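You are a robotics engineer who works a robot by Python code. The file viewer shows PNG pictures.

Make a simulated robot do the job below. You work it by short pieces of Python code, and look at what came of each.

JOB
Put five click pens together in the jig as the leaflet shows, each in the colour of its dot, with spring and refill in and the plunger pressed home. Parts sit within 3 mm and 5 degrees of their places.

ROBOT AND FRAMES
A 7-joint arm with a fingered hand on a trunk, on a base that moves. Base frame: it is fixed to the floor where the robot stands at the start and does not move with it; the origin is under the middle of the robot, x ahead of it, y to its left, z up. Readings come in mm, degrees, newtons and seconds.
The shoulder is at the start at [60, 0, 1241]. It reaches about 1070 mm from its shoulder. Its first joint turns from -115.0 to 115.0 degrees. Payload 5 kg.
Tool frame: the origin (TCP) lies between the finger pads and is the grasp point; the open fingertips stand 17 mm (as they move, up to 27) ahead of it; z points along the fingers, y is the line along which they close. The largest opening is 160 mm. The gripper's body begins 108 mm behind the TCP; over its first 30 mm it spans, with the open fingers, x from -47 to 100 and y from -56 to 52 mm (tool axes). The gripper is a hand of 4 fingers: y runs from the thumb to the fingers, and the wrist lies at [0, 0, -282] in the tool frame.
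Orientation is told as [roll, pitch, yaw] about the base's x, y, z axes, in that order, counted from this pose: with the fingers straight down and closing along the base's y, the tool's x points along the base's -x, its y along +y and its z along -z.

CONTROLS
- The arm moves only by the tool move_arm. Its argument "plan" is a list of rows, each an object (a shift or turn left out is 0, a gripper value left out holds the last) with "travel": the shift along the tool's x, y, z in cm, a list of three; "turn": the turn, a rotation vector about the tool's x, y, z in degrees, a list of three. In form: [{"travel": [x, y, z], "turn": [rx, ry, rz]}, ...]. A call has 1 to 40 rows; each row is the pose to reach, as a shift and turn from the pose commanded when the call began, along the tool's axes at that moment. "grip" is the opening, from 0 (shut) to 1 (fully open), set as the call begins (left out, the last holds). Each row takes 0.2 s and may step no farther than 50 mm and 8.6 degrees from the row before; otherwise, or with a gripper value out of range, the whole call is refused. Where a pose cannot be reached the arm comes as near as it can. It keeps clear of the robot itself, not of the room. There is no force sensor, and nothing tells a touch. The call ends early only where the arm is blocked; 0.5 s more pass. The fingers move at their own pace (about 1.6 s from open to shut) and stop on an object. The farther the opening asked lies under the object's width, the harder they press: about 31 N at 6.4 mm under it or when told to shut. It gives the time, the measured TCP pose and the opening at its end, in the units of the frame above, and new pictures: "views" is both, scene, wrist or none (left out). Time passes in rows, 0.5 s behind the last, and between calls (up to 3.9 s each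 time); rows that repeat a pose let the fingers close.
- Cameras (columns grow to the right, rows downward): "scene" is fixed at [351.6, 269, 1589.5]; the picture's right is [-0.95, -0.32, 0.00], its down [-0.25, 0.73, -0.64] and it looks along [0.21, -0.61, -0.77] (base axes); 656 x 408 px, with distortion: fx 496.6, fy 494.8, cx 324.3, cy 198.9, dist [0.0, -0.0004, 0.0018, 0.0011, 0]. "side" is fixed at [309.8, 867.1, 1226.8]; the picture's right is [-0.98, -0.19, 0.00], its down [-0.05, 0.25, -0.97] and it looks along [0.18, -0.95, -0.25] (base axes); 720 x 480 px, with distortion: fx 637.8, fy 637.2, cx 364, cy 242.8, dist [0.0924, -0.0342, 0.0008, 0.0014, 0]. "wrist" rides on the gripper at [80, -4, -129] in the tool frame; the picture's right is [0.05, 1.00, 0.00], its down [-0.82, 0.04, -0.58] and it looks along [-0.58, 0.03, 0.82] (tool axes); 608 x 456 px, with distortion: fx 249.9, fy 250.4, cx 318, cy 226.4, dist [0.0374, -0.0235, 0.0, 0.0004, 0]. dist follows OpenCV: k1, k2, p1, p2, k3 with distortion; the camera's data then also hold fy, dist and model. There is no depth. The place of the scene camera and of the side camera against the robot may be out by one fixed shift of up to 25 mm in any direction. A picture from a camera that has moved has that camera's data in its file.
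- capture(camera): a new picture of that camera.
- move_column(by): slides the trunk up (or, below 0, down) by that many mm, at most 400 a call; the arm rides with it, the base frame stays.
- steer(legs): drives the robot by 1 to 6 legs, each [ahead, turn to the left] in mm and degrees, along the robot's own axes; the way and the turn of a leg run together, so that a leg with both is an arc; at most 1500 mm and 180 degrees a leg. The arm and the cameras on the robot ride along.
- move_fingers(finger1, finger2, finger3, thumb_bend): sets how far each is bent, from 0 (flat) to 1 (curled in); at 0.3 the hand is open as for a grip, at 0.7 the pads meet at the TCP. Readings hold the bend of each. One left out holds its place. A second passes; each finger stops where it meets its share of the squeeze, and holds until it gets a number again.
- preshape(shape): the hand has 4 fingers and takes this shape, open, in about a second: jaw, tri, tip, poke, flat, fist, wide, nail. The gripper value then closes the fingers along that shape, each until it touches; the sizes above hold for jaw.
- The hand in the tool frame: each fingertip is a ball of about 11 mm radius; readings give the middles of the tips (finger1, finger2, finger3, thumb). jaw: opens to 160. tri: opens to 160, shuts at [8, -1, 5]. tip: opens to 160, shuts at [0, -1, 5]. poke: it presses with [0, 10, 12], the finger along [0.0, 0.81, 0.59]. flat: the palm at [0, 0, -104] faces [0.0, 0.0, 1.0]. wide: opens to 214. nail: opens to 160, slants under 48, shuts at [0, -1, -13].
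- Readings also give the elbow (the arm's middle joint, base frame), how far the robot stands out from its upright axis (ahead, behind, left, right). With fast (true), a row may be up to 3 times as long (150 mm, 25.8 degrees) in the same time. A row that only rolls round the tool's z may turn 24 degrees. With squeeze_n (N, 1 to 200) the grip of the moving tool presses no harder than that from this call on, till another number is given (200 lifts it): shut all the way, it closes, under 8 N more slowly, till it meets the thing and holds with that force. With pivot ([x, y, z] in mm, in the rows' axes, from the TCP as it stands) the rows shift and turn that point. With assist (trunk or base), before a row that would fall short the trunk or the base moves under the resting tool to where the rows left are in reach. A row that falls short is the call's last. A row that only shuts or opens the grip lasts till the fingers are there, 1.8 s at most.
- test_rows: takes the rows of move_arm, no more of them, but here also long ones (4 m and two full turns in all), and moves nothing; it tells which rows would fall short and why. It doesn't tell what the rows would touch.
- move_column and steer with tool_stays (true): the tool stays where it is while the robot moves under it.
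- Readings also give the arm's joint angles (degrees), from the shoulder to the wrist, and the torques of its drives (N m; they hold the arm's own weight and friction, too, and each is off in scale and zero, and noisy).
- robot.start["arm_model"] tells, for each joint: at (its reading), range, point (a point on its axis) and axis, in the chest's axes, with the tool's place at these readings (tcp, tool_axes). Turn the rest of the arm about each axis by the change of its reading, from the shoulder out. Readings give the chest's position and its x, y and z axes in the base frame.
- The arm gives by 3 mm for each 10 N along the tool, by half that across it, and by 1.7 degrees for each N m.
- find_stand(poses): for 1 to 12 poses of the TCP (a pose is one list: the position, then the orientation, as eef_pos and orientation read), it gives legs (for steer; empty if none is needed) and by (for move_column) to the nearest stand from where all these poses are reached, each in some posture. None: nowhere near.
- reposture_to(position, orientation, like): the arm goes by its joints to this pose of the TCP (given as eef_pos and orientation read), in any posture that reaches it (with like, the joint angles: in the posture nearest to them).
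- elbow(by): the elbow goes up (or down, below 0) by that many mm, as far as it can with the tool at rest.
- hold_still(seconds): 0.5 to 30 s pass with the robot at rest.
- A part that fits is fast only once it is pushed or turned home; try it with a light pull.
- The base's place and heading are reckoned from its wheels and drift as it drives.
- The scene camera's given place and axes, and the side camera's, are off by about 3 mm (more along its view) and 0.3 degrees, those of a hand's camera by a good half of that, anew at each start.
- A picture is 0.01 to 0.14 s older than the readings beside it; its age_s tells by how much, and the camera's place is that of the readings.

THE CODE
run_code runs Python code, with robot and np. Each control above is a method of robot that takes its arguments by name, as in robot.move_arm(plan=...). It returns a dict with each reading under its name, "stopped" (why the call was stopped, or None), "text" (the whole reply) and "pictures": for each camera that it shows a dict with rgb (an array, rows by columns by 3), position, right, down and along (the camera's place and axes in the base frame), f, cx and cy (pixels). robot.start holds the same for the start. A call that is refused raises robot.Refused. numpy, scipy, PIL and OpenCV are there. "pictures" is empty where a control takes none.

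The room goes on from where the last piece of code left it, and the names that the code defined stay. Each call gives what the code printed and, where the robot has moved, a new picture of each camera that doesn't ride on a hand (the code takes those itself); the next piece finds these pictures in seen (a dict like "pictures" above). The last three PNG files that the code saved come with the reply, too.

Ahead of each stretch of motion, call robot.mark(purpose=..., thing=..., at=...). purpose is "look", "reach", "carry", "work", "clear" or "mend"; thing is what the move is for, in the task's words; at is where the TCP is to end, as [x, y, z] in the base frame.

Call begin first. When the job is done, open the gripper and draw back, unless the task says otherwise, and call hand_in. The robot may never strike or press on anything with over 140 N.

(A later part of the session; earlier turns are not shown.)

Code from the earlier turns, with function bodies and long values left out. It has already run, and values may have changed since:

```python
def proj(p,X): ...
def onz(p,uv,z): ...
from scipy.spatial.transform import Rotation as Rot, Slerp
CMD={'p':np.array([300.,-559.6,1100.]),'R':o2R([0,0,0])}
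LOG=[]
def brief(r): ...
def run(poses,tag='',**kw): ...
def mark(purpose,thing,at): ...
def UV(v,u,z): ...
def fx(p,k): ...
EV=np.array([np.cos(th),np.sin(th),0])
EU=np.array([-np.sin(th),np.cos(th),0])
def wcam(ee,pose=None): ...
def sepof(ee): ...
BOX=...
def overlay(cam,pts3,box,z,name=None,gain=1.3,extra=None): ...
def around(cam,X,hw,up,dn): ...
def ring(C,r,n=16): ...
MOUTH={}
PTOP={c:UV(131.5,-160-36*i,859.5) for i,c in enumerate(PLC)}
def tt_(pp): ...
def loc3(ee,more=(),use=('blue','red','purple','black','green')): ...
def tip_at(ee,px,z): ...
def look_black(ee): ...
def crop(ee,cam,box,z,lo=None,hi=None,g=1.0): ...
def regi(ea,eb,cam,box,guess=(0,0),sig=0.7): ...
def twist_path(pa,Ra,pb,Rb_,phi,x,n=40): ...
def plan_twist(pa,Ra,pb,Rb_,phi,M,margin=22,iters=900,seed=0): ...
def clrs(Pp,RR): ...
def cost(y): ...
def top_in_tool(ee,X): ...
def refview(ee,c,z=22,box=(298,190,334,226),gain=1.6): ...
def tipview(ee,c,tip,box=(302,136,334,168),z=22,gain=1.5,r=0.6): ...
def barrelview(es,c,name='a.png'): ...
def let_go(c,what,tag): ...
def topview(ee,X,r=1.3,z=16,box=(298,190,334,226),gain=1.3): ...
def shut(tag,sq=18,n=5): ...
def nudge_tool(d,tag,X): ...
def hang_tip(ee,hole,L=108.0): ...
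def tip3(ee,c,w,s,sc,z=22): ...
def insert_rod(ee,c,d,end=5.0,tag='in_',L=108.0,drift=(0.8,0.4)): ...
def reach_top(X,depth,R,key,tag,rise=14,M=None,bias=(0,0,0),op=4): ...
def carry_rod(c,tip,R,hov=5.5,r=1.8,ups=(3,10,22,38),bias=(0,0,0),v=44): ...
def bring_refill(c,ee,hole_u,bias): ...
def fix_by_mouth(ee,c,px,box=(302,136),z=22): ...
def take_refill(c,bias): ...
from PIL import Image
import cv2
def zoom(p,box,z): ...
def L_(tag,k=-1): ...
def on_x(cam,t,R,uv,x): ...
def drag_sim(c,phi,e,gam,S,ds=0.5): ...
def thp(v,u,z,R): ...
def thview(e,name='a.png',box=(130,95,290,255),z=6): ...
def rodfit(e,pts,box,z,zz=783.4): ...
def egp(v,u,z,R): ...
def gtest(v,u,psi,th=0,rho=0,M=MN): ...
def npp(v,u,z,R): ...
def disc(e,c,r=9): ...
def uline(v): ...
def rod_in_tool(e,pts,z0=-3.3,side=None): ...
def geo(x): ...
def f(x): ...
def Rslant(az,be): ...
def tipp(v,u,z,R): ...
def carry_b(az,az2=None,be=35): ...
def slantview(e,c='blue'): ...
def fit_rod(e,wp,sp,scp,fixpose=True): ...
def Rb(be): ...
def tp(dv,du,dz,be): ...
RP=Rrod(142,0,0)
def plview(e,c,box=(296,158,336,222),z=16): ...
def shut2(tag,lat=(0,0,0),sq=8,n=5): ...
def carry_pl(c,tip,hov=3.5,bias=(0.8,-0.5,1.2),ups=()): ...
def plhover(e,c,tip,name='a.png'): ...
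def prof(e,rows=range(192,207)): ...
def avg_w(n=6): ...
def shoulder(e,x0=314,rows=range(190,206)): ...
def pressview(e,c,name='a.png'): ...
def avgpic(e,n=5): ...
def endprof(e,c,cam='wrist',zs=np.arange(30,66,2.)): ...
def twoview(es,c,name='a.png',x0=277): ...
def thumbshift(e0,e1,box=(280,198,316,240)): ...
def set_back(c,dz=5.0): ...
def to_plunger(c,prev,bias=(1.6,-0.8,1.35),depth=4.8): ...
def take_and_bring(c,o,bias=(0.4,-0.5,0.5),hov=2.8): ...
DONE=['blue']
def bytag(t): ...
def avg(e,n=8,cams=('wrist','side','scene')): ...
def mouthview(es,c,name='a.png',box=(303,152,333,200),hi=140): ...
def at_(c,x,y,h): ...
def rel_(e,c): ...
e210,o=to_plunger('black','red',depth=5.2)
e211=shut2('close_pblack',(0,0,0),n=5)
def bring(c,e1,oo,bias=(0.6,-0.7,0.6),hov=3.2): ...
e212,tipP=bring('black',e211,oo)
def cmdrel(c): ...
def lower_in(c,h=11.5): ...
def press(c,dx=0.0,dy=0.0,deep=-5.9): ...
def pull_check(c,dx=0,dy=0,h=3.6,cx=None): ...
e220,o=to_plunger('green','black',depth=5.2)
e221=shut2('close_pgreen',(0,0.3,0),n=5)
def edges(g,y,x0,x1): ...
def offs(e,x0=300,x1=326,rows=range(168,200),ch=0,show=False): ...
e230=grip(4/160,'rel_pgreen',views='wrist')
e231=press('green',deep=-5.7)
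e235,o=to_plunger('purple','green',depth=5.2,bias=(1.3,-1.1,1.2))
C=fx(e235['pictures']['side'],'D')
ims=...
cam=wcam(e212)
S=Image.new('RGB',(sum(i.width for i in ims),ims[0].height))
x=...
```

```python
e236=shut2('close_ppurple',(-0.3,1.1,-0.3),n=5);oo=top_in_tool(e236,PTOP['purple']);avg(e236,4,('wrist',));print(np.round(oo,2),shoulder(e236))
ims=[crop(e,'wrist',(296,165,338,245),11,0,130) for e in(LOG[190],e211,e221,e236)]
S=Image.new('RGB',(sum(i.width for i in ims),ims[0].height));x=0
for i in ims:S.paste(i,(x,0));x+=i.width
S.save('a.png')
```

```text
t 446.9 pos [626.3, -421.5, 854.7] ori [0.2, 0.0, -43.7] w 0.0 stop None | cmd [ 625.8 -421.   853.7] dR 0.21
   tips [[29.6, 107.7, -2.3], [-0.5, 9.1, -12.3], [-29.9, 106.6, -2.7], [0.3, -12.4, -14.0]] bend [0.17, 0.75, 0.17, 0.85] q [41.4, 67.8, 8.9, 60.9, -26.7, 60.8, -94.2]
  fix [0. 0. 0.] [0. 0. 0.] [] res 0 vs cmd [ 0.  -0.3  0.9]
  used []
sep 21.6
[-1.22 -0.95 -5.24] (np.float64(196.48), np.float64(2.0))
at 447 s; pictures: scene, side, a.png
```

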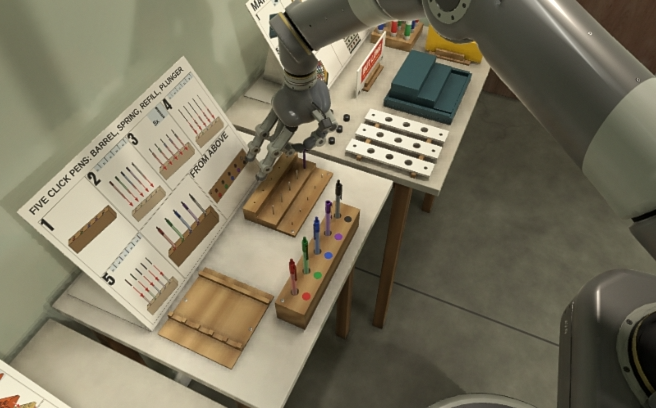

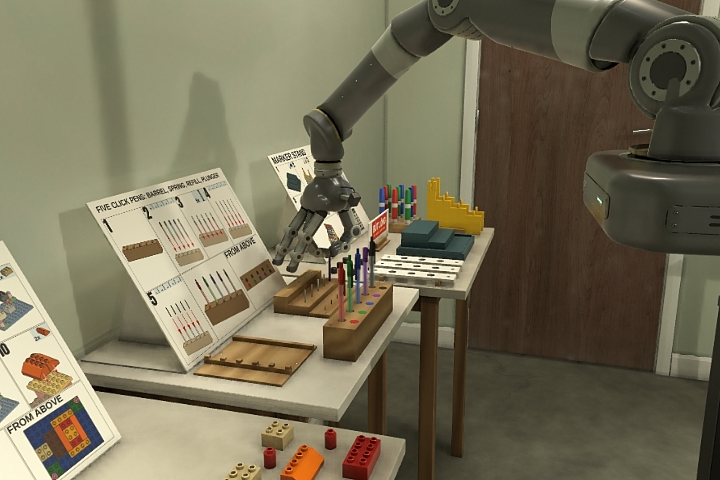

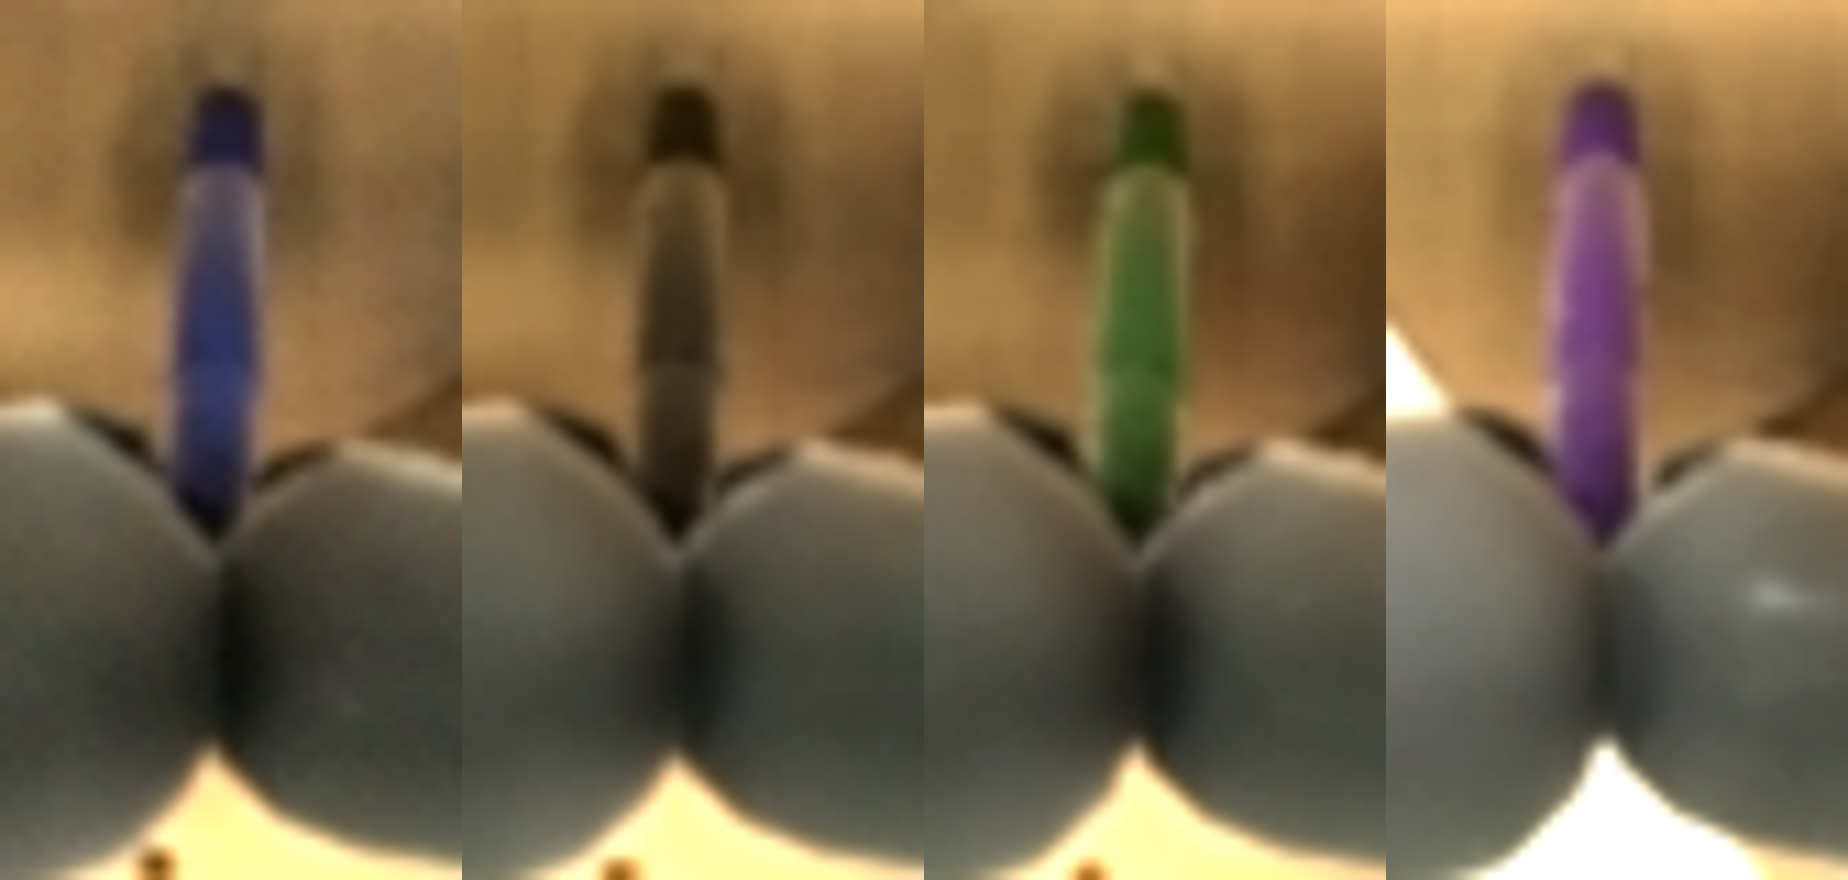

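```python
avg(e236,12,('wrist','side'))
def feats(e,xc=315.5):
    G=e['pictures']['wrist']['rgb'].astype(float);out=[]
    for r0,r1,sg in((168,177,-1),(176,185,1),(193,203,1)):
        p=np.array([G[y,int(xc)-1:int(xc)+3].sum(1).mean() for y in range(r0,r1)]);d=np.diff(p)*sg;d=d-np.median(d);i=int(np.argmax(d));j=np.arange(max(i-1,0),min(i+2,len(d)));w=np.clip(d[j],0,None);out.append(round(float(r0+.5+j@w/w.sum()),2))
    return out
for e in(LOG[190],LOG[191],LOG[208],e210,e211,e220,e221,e235,e236):print(e['tag'],feats(e),e['eef_pos'][2],np.round(e['joint angles'],1) if 0 else '')
ims=[]
for e,u in((e235,-304),(e236,-304)):
    C=fx(e['pictures']['side'],'D');X=UV(131.5,u,859.5);ims.append(overlay(C,None,around(C,X,14,14,14),28,None,gain=1.4,extra=np.array([X,X-[0,0,5],X-[0,0,10]])))
S=Image.new('RGB',(sum(i.width for i in ims),ims[0].height));x=0
for i in ims:S.paste(i,(x,0));x+=i.width
S.save('a.png')
# other landmarks' shift between the two wrist pictures
a=cv2.cvtColor(np.clip(e235['pictures']['wrist']['rgb'],0,255).astype(np.uint8),cv2.COLOR_RGB2GRAY);b=cv2.cvtColor(np.clip(e236['pictures']['wrist']['rgb'],0,255).astype(np.uint8),cv2.COLOR_RGB2GRAY)
Image.fromarray(np.clip(e236['pictures']['wrist']['rgb'],0,255).astype(np.uint8)).resize((1216,912)).save('b.png')
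```

```text
close_pblue [172.42, 179.51, 197.66] 853.9 
lift_pblue [172.49, 179.13, 197.57] 880.1 
close_pred [171.65, 178.65, 196.54] 854.4 
down_pblack [172.52, 179.47, 198.15] 853.0 
close_pblack [172.35, 179.24, 197.67] 854.0 
down_pgreen [172.47, 179.48, 198.17] 852.7 
close_pgreen [172.62, 179.59, 198.33] 853.2 
down_ppurple [173.2, 180.58, 198.72] 851.6 
close_ppurple [172.0, 178.5, 196.59] 854.7
at 447 s; pictures: a.png, b.png
```

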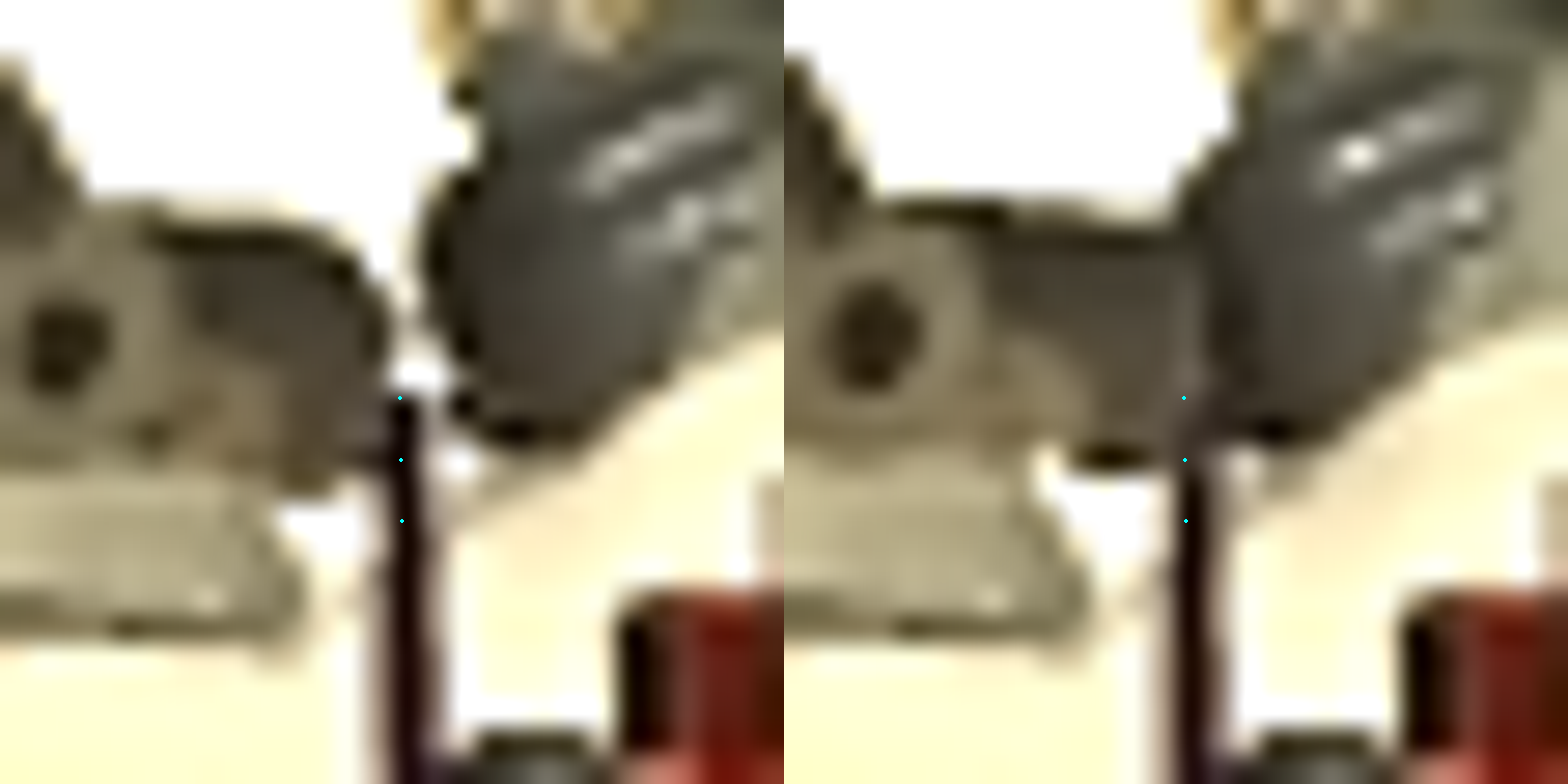

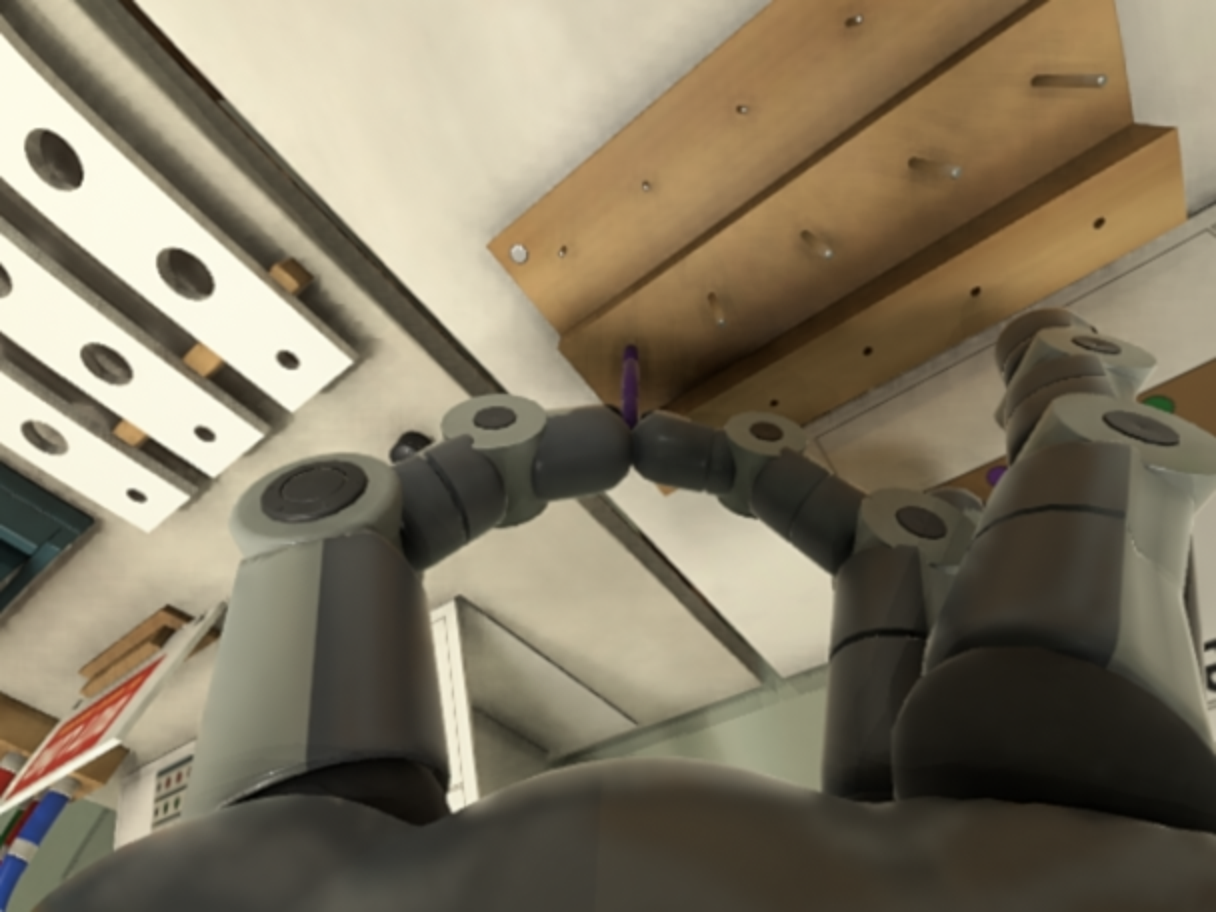

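```python
p1=CMD['p']+RP@np.array([0.7,0.0,0.9]);mark('mend','purple plunger',p1)
e237=run([(CMD['p'],RP),(p1,RP)],'down_ppurple',views='wrist',grip=4/160);loc3(e237);avg(e237,6,('wrist',));print(feats(e237),np.round(top_in_tool(e237,PTOP['purple']),2))
ims=[crop(e,'wrist',(296,165,338,245),11,0,130) for e in(e210,e220,e235,e237)]
S=Image.new('RGB',(sum(i.width for i in ims),ims[0].height));x=0
for i in ims:S.paste(i,(x,0));x+=i.width
S.save('a.png')
```

```text
t 448.2 pos [626.1, -421.1, 852.9] ori [0.2, 0.0, -43.7] w 3.8 stop None | cmd [ 625.3 -420.5  852.8] dR 0.21
   tips [[29.7, 122.9, -13.2], [-0.1, 11.6, -11.0], [-29.7, 122.9, -12.3], [-0.6, -14.1, -13.3]] bend [0.03, 0.74, 0.02, 0.86] q [41.3, 67.8, 9.0, 60.9, -26.6, 60.7, -94.1]
  fix [0. 0. 0.] [0. 0. 0.] [] res 0 vs cmd [ 0.8  0.  -0.3]
  used []
[173.15, 180.47, 198.83] [-1.46 -1.68 -7.27]
at 448 s; pictures: scene, side, a.png
```

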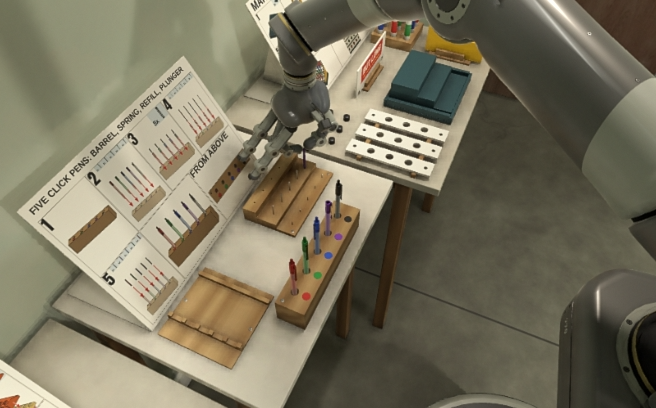

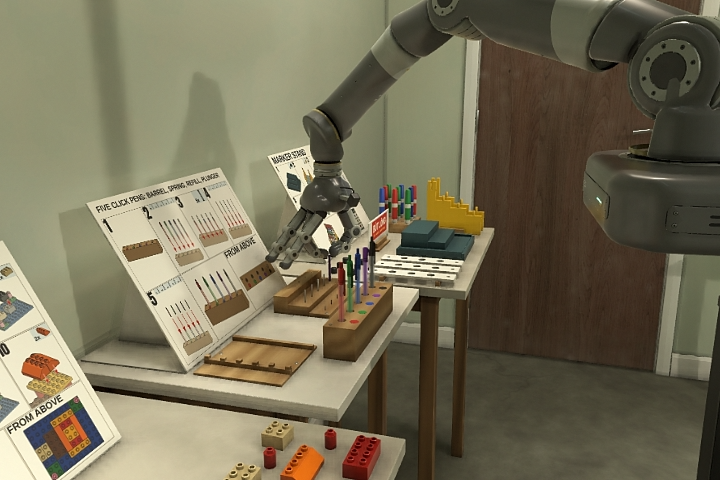

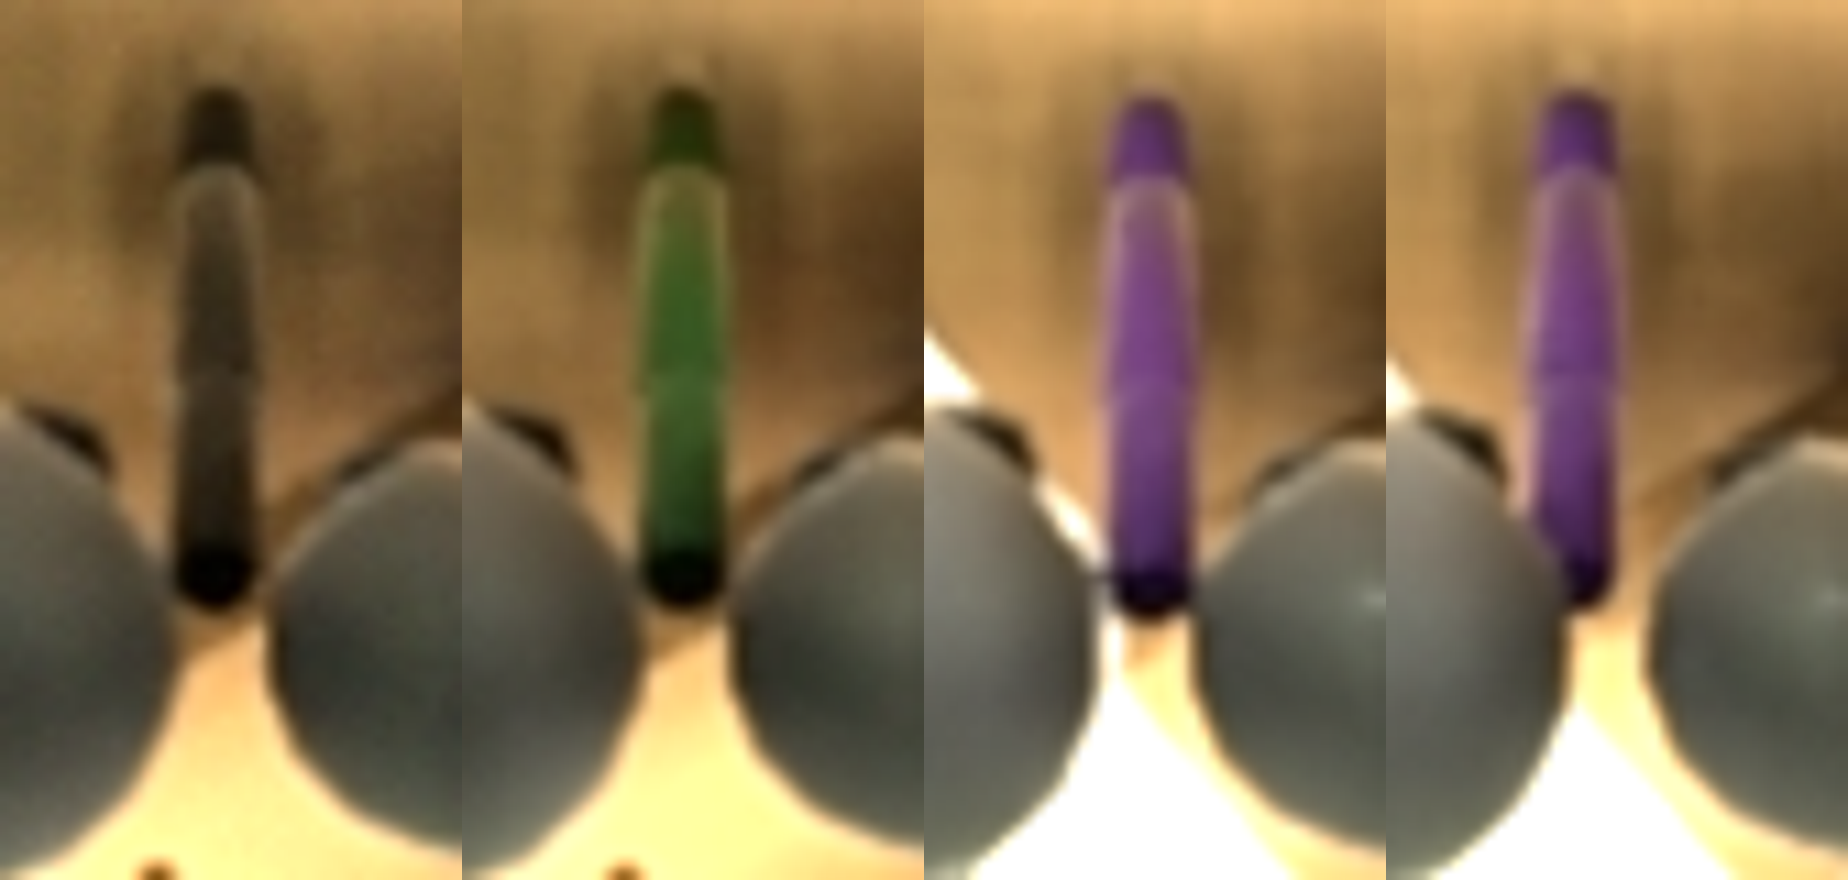

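```python
p1=CMD['p']+RP@np.array([0,-1.2,0])
e238=run([(p1,RP),(p1,RP)],'down_ppurple',views='wrist');avg(e238,6,('wrist',));print(feats(e238))
ims=[crop(e,'wrist',(296,165,338,245),11,0,130) for e in(e210,e220,e237,e238)]
S=Image.new('RGB',(sum(i.width for i in ims),ims[0].height));x=0
for i in ims:S.paste(i,(x,0));x+=i.width
S.save('a.png')
```

```text
t 448.7 pos [625.8, -422.4, 854.5] ori [0.2, 0.0, -43.7] w 3.8 stop None | cmd [ 624.5 -421.4  852.8] dR 0.21
   tips [[30.0, 122.9, -14.8], [-0.1, 11.6, -11.0], [-30.0, 124.2, -15.1], [-0.6, -14.1, -13.3]] bend [0.02, 0.74, 0.02, 0.86] q [41.4, 67.8, 9.0, 60.9, -26.7, 60.8, -94.3]
[171.4, 178.43, 196.51]
at 449 s; pictures: scene, side, a.png
```

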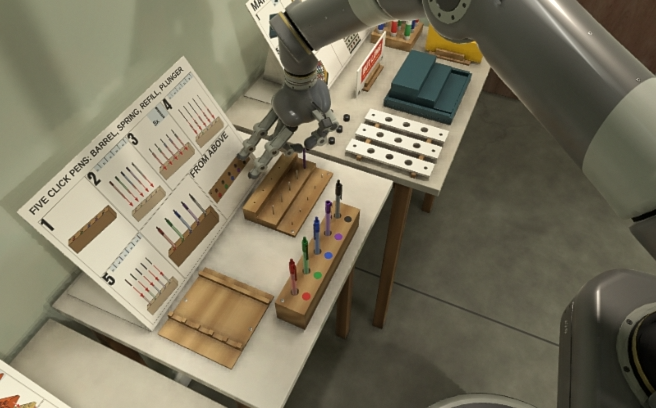

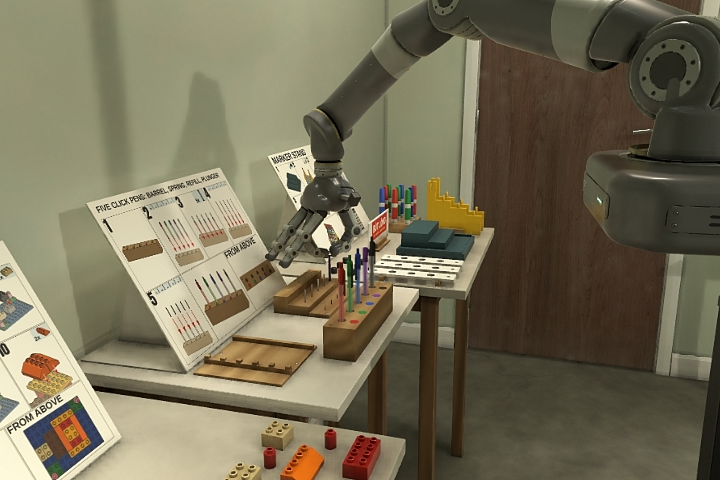

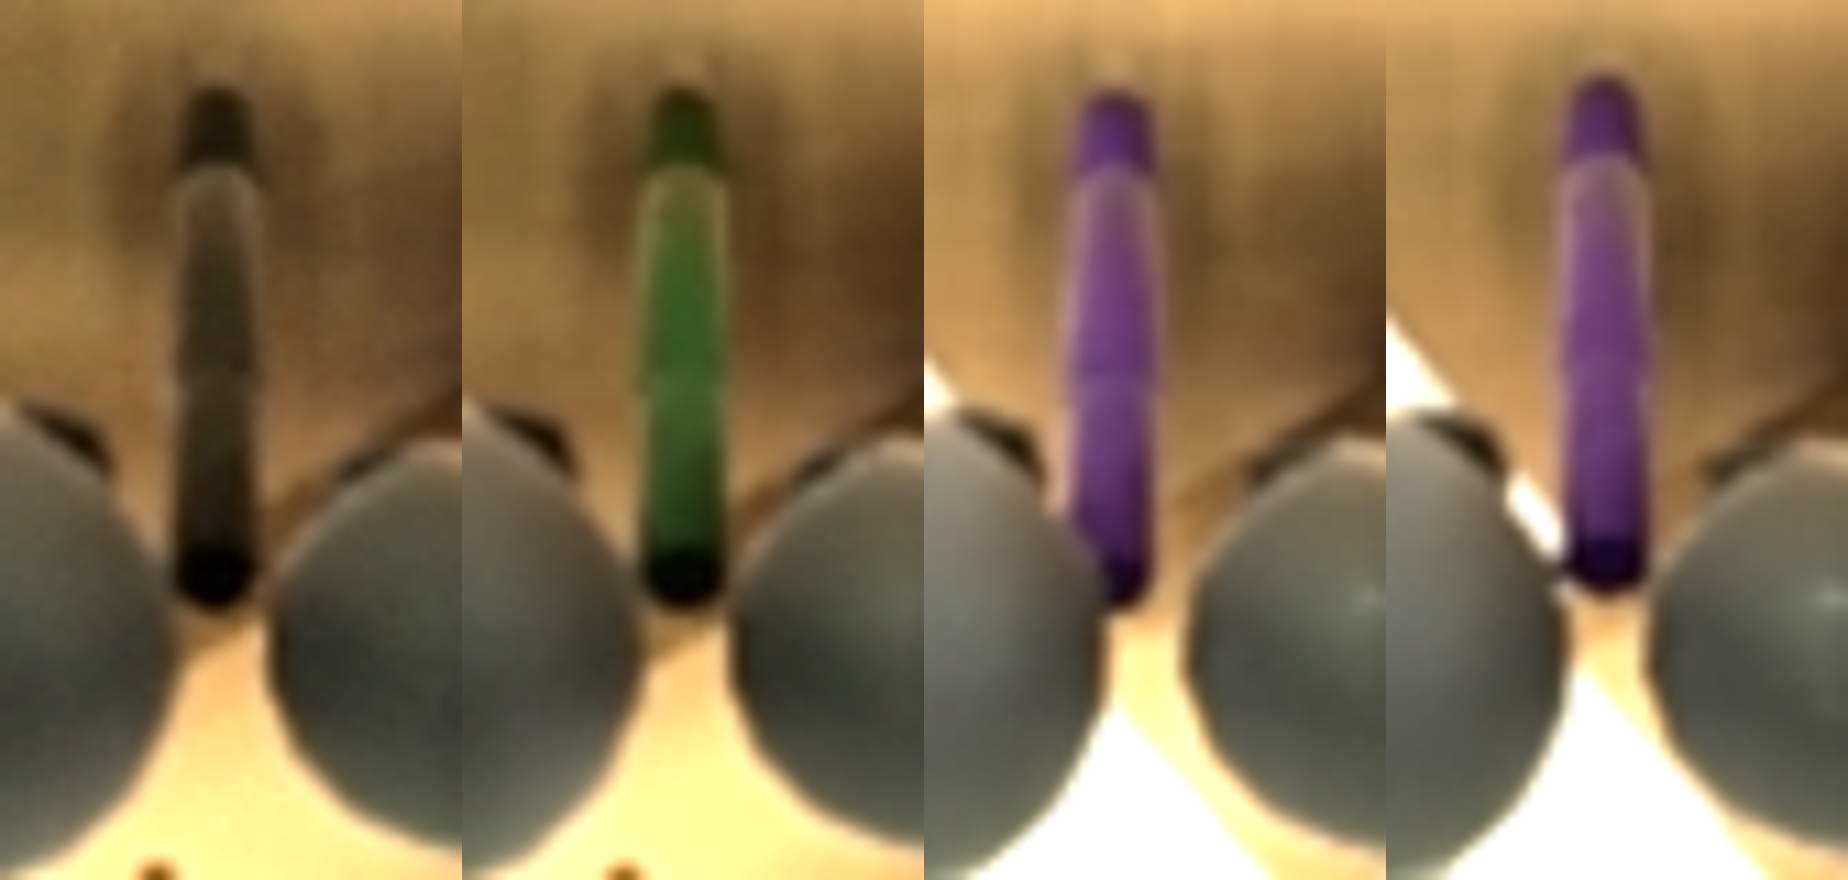

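```python
p1=e235['cmd'][0]+RP@np.array([-0.2,0.6,-0.2])
e239=run([(p1+[0,0,2.0],RP),(p1+[0,0,0.9],RP),(p1,RP)],'down_ppurple',views='wrist');avg(e239,6,('wrist',));print(feats(e239))
ims=[crop(e,'wrist',(296,165,338,245),11,0,130) for e in(e210,e220,e238,e239)]
S=Image.new('RGB',(sum(i.width for i in ims),ims[0].height));x=0
for i in ims:S.paste(i,(x,0));x+=i.width
S.save('a.png')
```

```text
t 449.5 pos [625.4, -422.2, 855.2] ori [0.2, 0.0, -43.7] w 3.8 stop None | cmd [ 625.4 -421.3  853.6] dR 0.21
   tips [[30.0, 122.9, -14.8], [-0.1, 11.6, -11.0], [-30.0, 124.2, -15.1], [-0.6, -14.1, -13.3]] bend [0.02, 0.74, 0.02, 0.86] q [41.4, 67.8, 8.9, 60.7, -26.7, 61.0, -94.4]
[170.69, 177.5, 195.38]
at 450 s; pictures: scene, side, a.png
```

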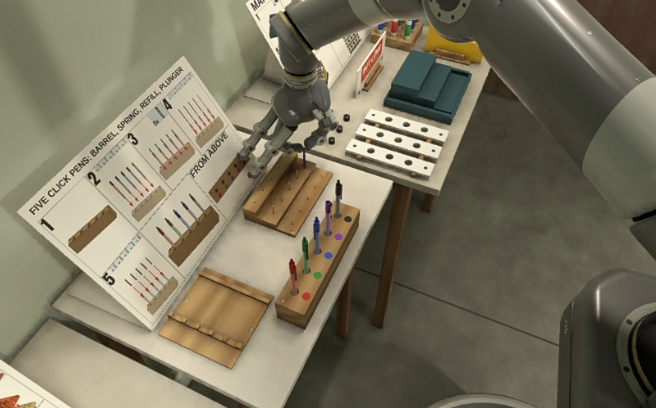

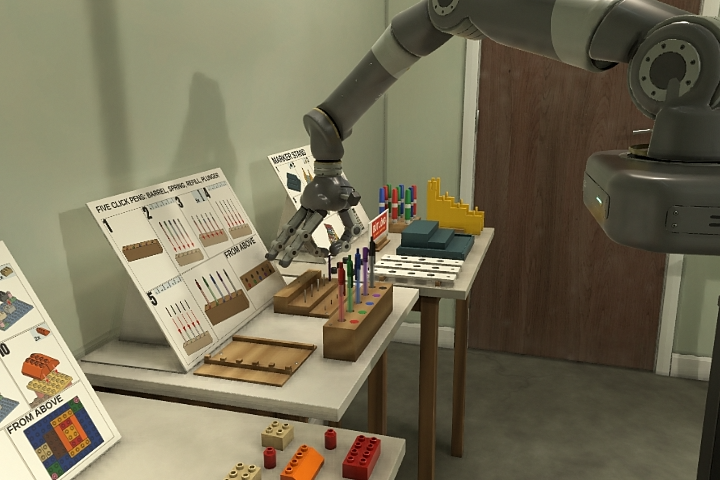

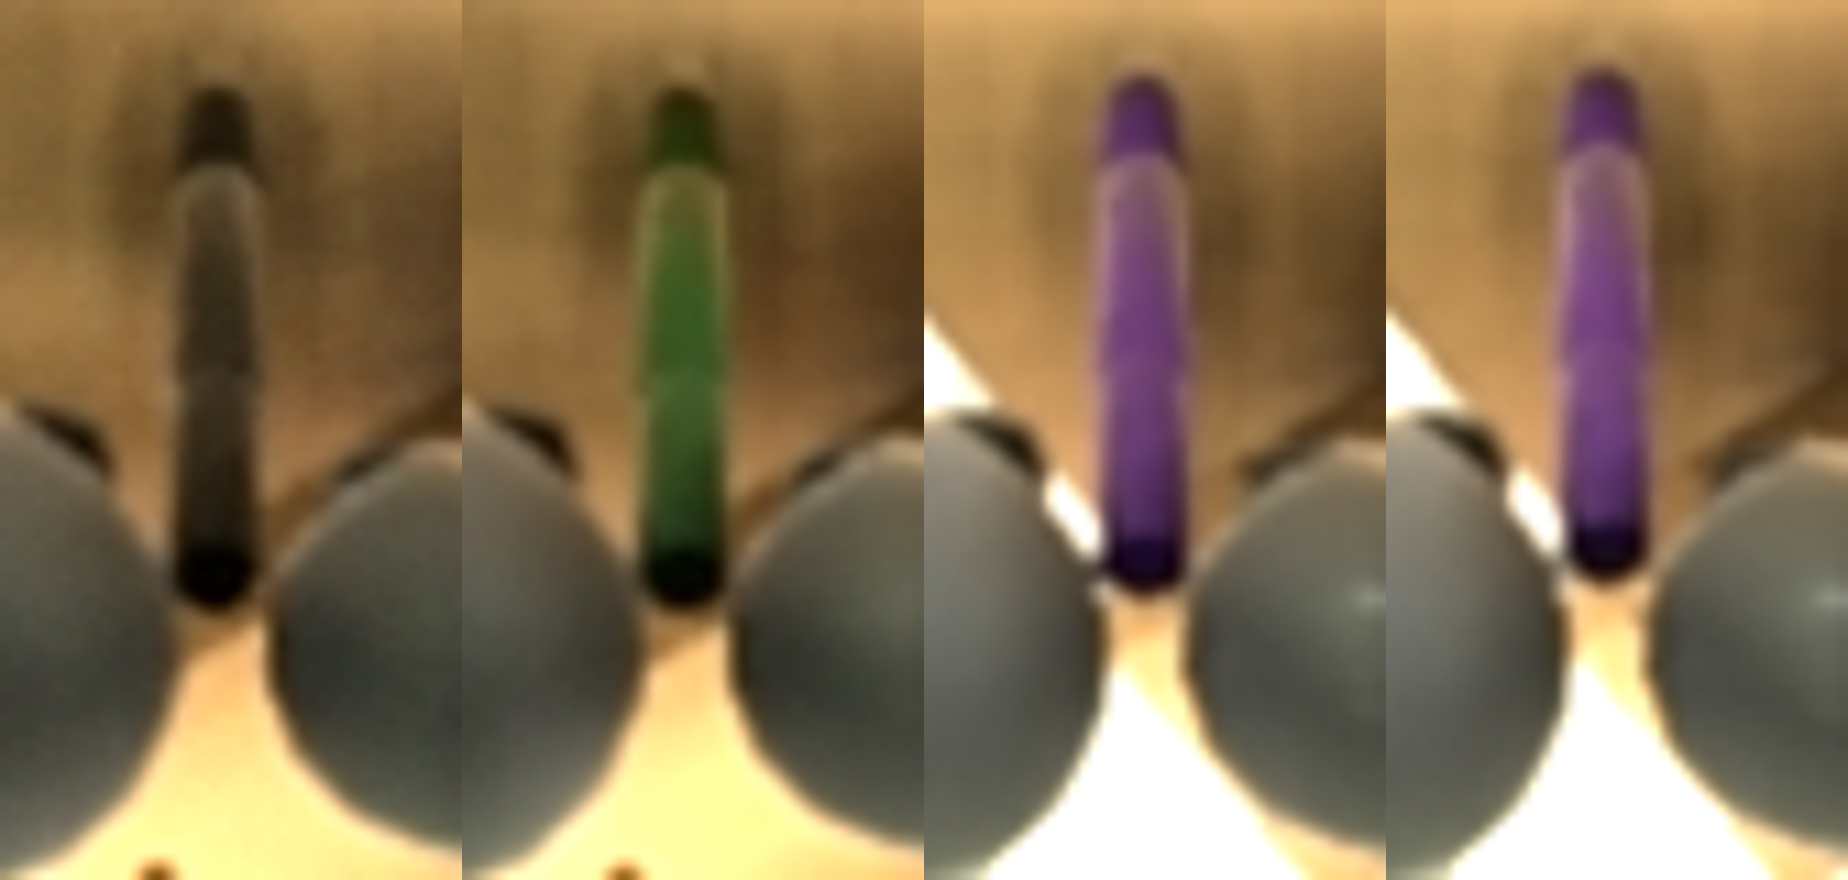

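```python
from scipy.optimize import least_squares
ref=e235;cam0=wcam(ref);g0=cv2.cvtColor(np.clip(ref['pictures']['wrist']['rgb'],0,255).astype(np.uint8),cv2.COLOR_RGB2GRAY)
print({k:v for k,v in BOX.items() if k.startswith('st')})
zs={k:v for k,v in BOX.items()}
pts=[((519/2,254/2),787.),((563/2,252/2),795.),((646/2,186/2),795.),((742/2,109/2),795.),((853/2,20/2),795.),((721/2,319/2),828.),((828/2,252/2),828.),((956/2,171/2),828.),((1102/2,80/2),828.),((774/2,403/2),821.),((868/2,351/2),821.),((975/2,292/2),821.),((1099/2,223/2),821.),((288/2,360/2),790.),((205/2,434/2),790.),((136/2,495/2),790.),((186/2,274/2),790.),((106/2,363/2),790.),((54/2,159/2),790.)]
p0=np.array([p for p,_ in pts],np.float32)-0.5;X=np.array([onz(cam0,p,z) for p,(_,z) in zip(p0,pts)]);t0,R0=ref['pose']
for e in(e236,e237,e238,e239):
    g1=cv2.cvtColor(np.clip(e['pictures']['wrist']['rgb'],0,255).astype(np.uint8),cv2.COLOR_RGB2GRAY)
    p1,st,_=cv2.calcOpticalFlowPyrLK(g0,g1,p0[:,None],None,winSize=(11,11),maxLevel=2);p1=p1[:,0]
    def f(x):return np.r_[(proj(wcam(ref,(t0+R0@x[:3],R0@Rot.from_rotvec(np.radians(x[3:])).as_matrix())),X)-p1).ravel(),x[3:]/0.1*0.1]
    r=least_squares(f,np.zeros(6),loss='soft_l1',f_scale=0.15);print(e['tag'],'true',np.round(r.x,2),'cmd',np.round(RP.T@(e['cmd'][0]-ref['cmd'][0]),2),'rms %.2f'%np.sqrt(np.mean(r.fun**2)))
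```

```text
{'st1': ([72.5, -328, 782], [189, -136, 788.5]), 'st2': ([114.6, -328, 782], [189, -136, 801]), 'st3': ([158, -328, 782], [189, -136, 816.5])}
close_ppurple true [-0.72  1.03 -1.1   0.06 -0.02  0.04] cmd [-0.3  1.1 -0.3] rms 0.26
down_ppurple true [-0.41  2.49 -0.3   0.08  0.12 -0.  ] cmd [0.4 1.1 0.6] rms 0.31
down_ppurple true [-0.84  0.61 -1.37  0.01 -0.06  0.04] cmd [ 0.4 -0.1  0.6] rms 0.31
down_ppurple true [-1.18  0.74 -2.12  0.06  0.07  0.01] cmd [-0.2  0.6 -0.2] rms 0.33
at 450 s; pictures: none, as the robot has not moved
```

```python
p1=CMD['p']+RP@np.array([0.8,-0.3,1.9])
e240=run([((CMD['p']+p1)/2,RP),(p1,RP)],'down_ppurple',views='wrist');avg(e240,6,('wrist',));print(feats(e240))
ims=[crop(e,'wrist',(296,165,338,245),11,0,130) for e in(e210,e220,e239,e240)]
S=Image.new('RGB',(sum(i.width for i in ims),ims[0].height));x=0
for i in ims:S.paste(i,(x,0));x+=i.width
S.save('a.png')
```

```text
t 450.4 pos [626.1, -421.1, 853.3] ori [0.2, 0.0, -43.7] w 3.8 stop None | cmd [ 624.6 -420.9  851.7] dR 43.61
   tips [[30.0, 122.9, -14.8], [-0.1, 11.6, -11.0], [-30.0, 124.2, -15.1], [-0.6, -14.1, -13.3]] bend [0.02, 0.74, 0.02, 0.86] q [41.4, 67.9, 8.9, 60.8, -26.6, 60.8, -94.2]
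[172.08, 179.09, 197.44]
at 450 s; pictures: scene, side, a.png
```

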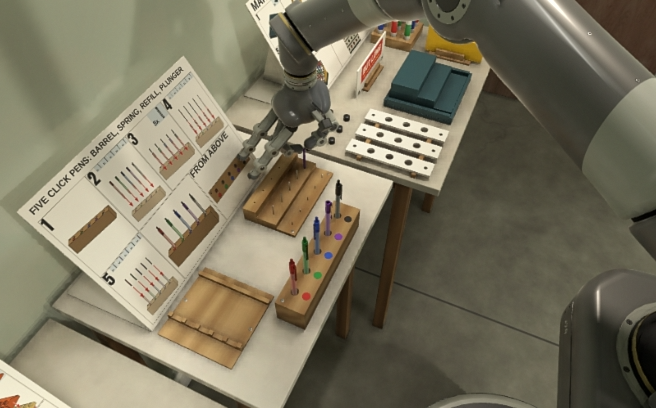

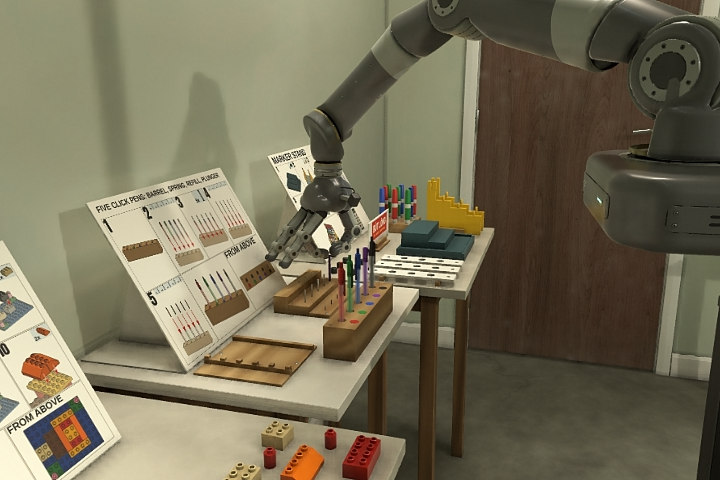

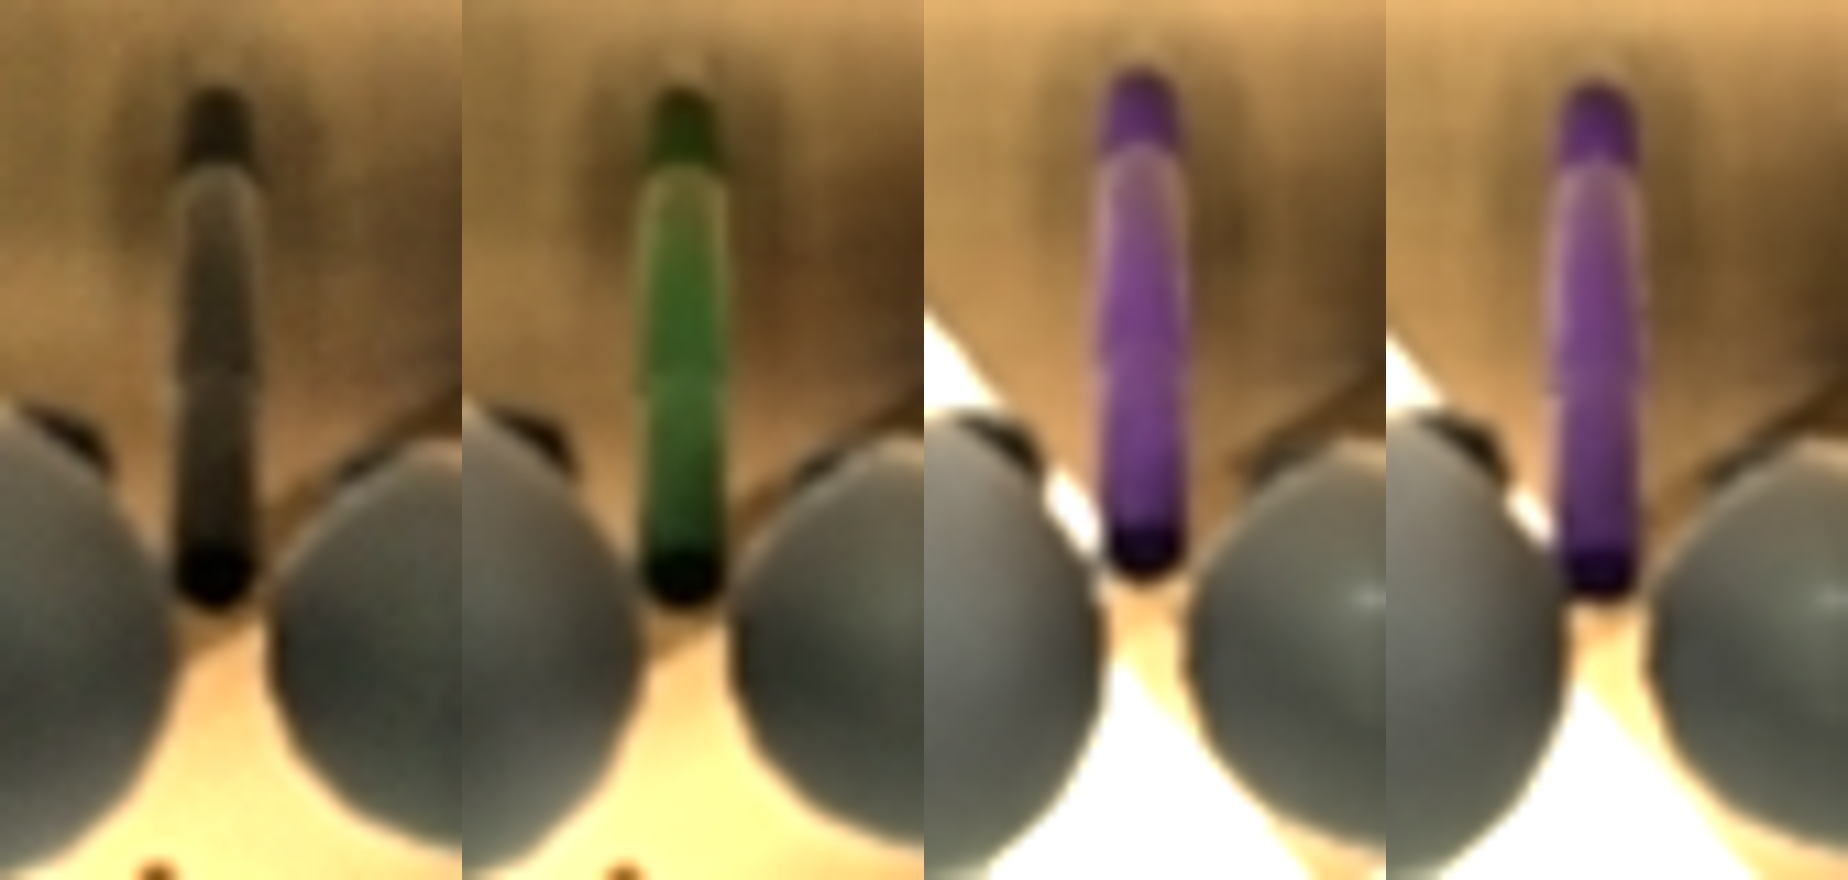

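```python
import types,dis
mine=set('p0 p1 t0 R0 X f g0 g1 zs pts ref cam0 st r x y z e i u a b C S T R t ims acc box cam bx by o oo ps g k c nm rows x0 x1 eg eb ebh tags ex s cl_ p_ c_'.split())
def gl(co):
    s={i.argval for i in dis.get_instructions(co) if i.opname=='LOAD_GLOBAL'}
    for k in co.co_consts:
        if isinstance(k,types.CodeType):s|=gl(k)
    return s
for n,v in list(globals().items()):
    if isinstance(v,types.FunctionType) and v.__globals__ is globals():
        h=gl(v.__code__)&mine
        if h:print(n,h)
R0=np.diag([-1.,1,-1]); brief(e240)
```

```text
o2R {'R0'}
R2o {'R0'}
f {'X', 't0', 'ref', 'p1', 'R0'}
fixcam {'C'}
outline {'R', 't'}
t 450.4 pos [626.1, -421.1, 853.3] ori [0.2, 0.0, -43.7] w 3.8 stop None | cmd [ 624.6 -420.9  851.7] dR 0.21
   tips [[30.0, 122.9, -14.8], [-0.1, 11.6, -11.0], [-30.0, 124.2, -15.1], [-0.6, -14.1, -13.3]] bend [0.02, 0.74, 0.02, 0.86] q [41.4, 67.9, 8.9, 60.8, -26.6, 60.8, -94.2]
at 450 s; pictures: none, as the robot has not moved
```

```python
mark('reach','purple plunger',CMD['p'])
e241=shut2('close_ppurple',(0,0,0),n=5);avg(e241,6,('wrist',));ft=feats(e241);print(ft)
crop(e241,'wrist',(296,165,338,245),11,0,130).save('c.png')
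if 20<sepof(e241)<24 and ft[2]>197.2:
    MOUTH['purple']=MOUTH['purple']+0.3*EV-0.9*EU
    e242,tipP=bring('purple',e241,np.array([-0.4,0,-5.4]),bias=(0.9,-0.4,0.9),hov=2.6);print(feats(e242))
    mouthview([e242],'purple','b.png',box=(301,156,331,204),hi=140)
```

```text
t 451.9 pos [626.0, -421.2, 853.7] ori [0.2, 0.0, -43.7] w 0.0 stop None | cmd [ 624.6 -420.9  851.7] dR 0.21
   tips [[30.1, 103.7, 0.8], [0.1, 9.1, -11.5], [-29.9, 106.3, -0.3], [-0.5, -11.8, -13.7]] bend [0.19, 0.75, 0.18, 0.86] q [41.4, 67.9, 8.9, 60.8, -26.7, 60.8, -94.3]
  fix [0. 0. 0.] [0. 0. 0.] [] res 0 vs cmd [ 1.4 -0.5  1.6]
  used []
sep 21.0
[172.06, 178.74, 197.52]
  best len 242 clr 13.7 wrist 514
  clear: [('part-clip_black', 22.3, 7), ('part-top_black', 23.1, 7), ('part-b_black', 24.6, 7), ('part-clip_purple', 24.9, 7), ('part-b_purple', 26.8, 7), ('part-st3', 39.9, 0)]
17 every row is in reach
t 455.6 pos [510.7, -245.1, 985.6] ori [0.2, 0.0, -43.8] w 0.0 stop None | cmd [ 510.8 -243.6  984.1] dR 0.21
   tips [[30.8, 95.3, 4.2], [0.1, 9.1, -11.5], [-29.1, 95.3, 4.4], [-0.5, -11.8, -13.7]] bend [0.27, 0.75, 0.27, 0.86] q [38.1, 31.8, 11.5, 109.7, -21.2, 45.8, -79.2]
  used ['d_red', 'd_green', 'd_blue', 'd_purple', 'd_black']
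  fix [ 0.61 -0.67 -0.35] [-0.03 -0.02 -0.01] [] res 0.6 vs cmd [ 0.6 -1.9  1.2]
(np.float64(197.11), np.float64(2.2))
tip [-0.12 -1.35  2.91] sep 21.0
[169.8, 178.51, 197.58]
at 456 s; pictures: scene, side, c.png, a.png, b.png
```

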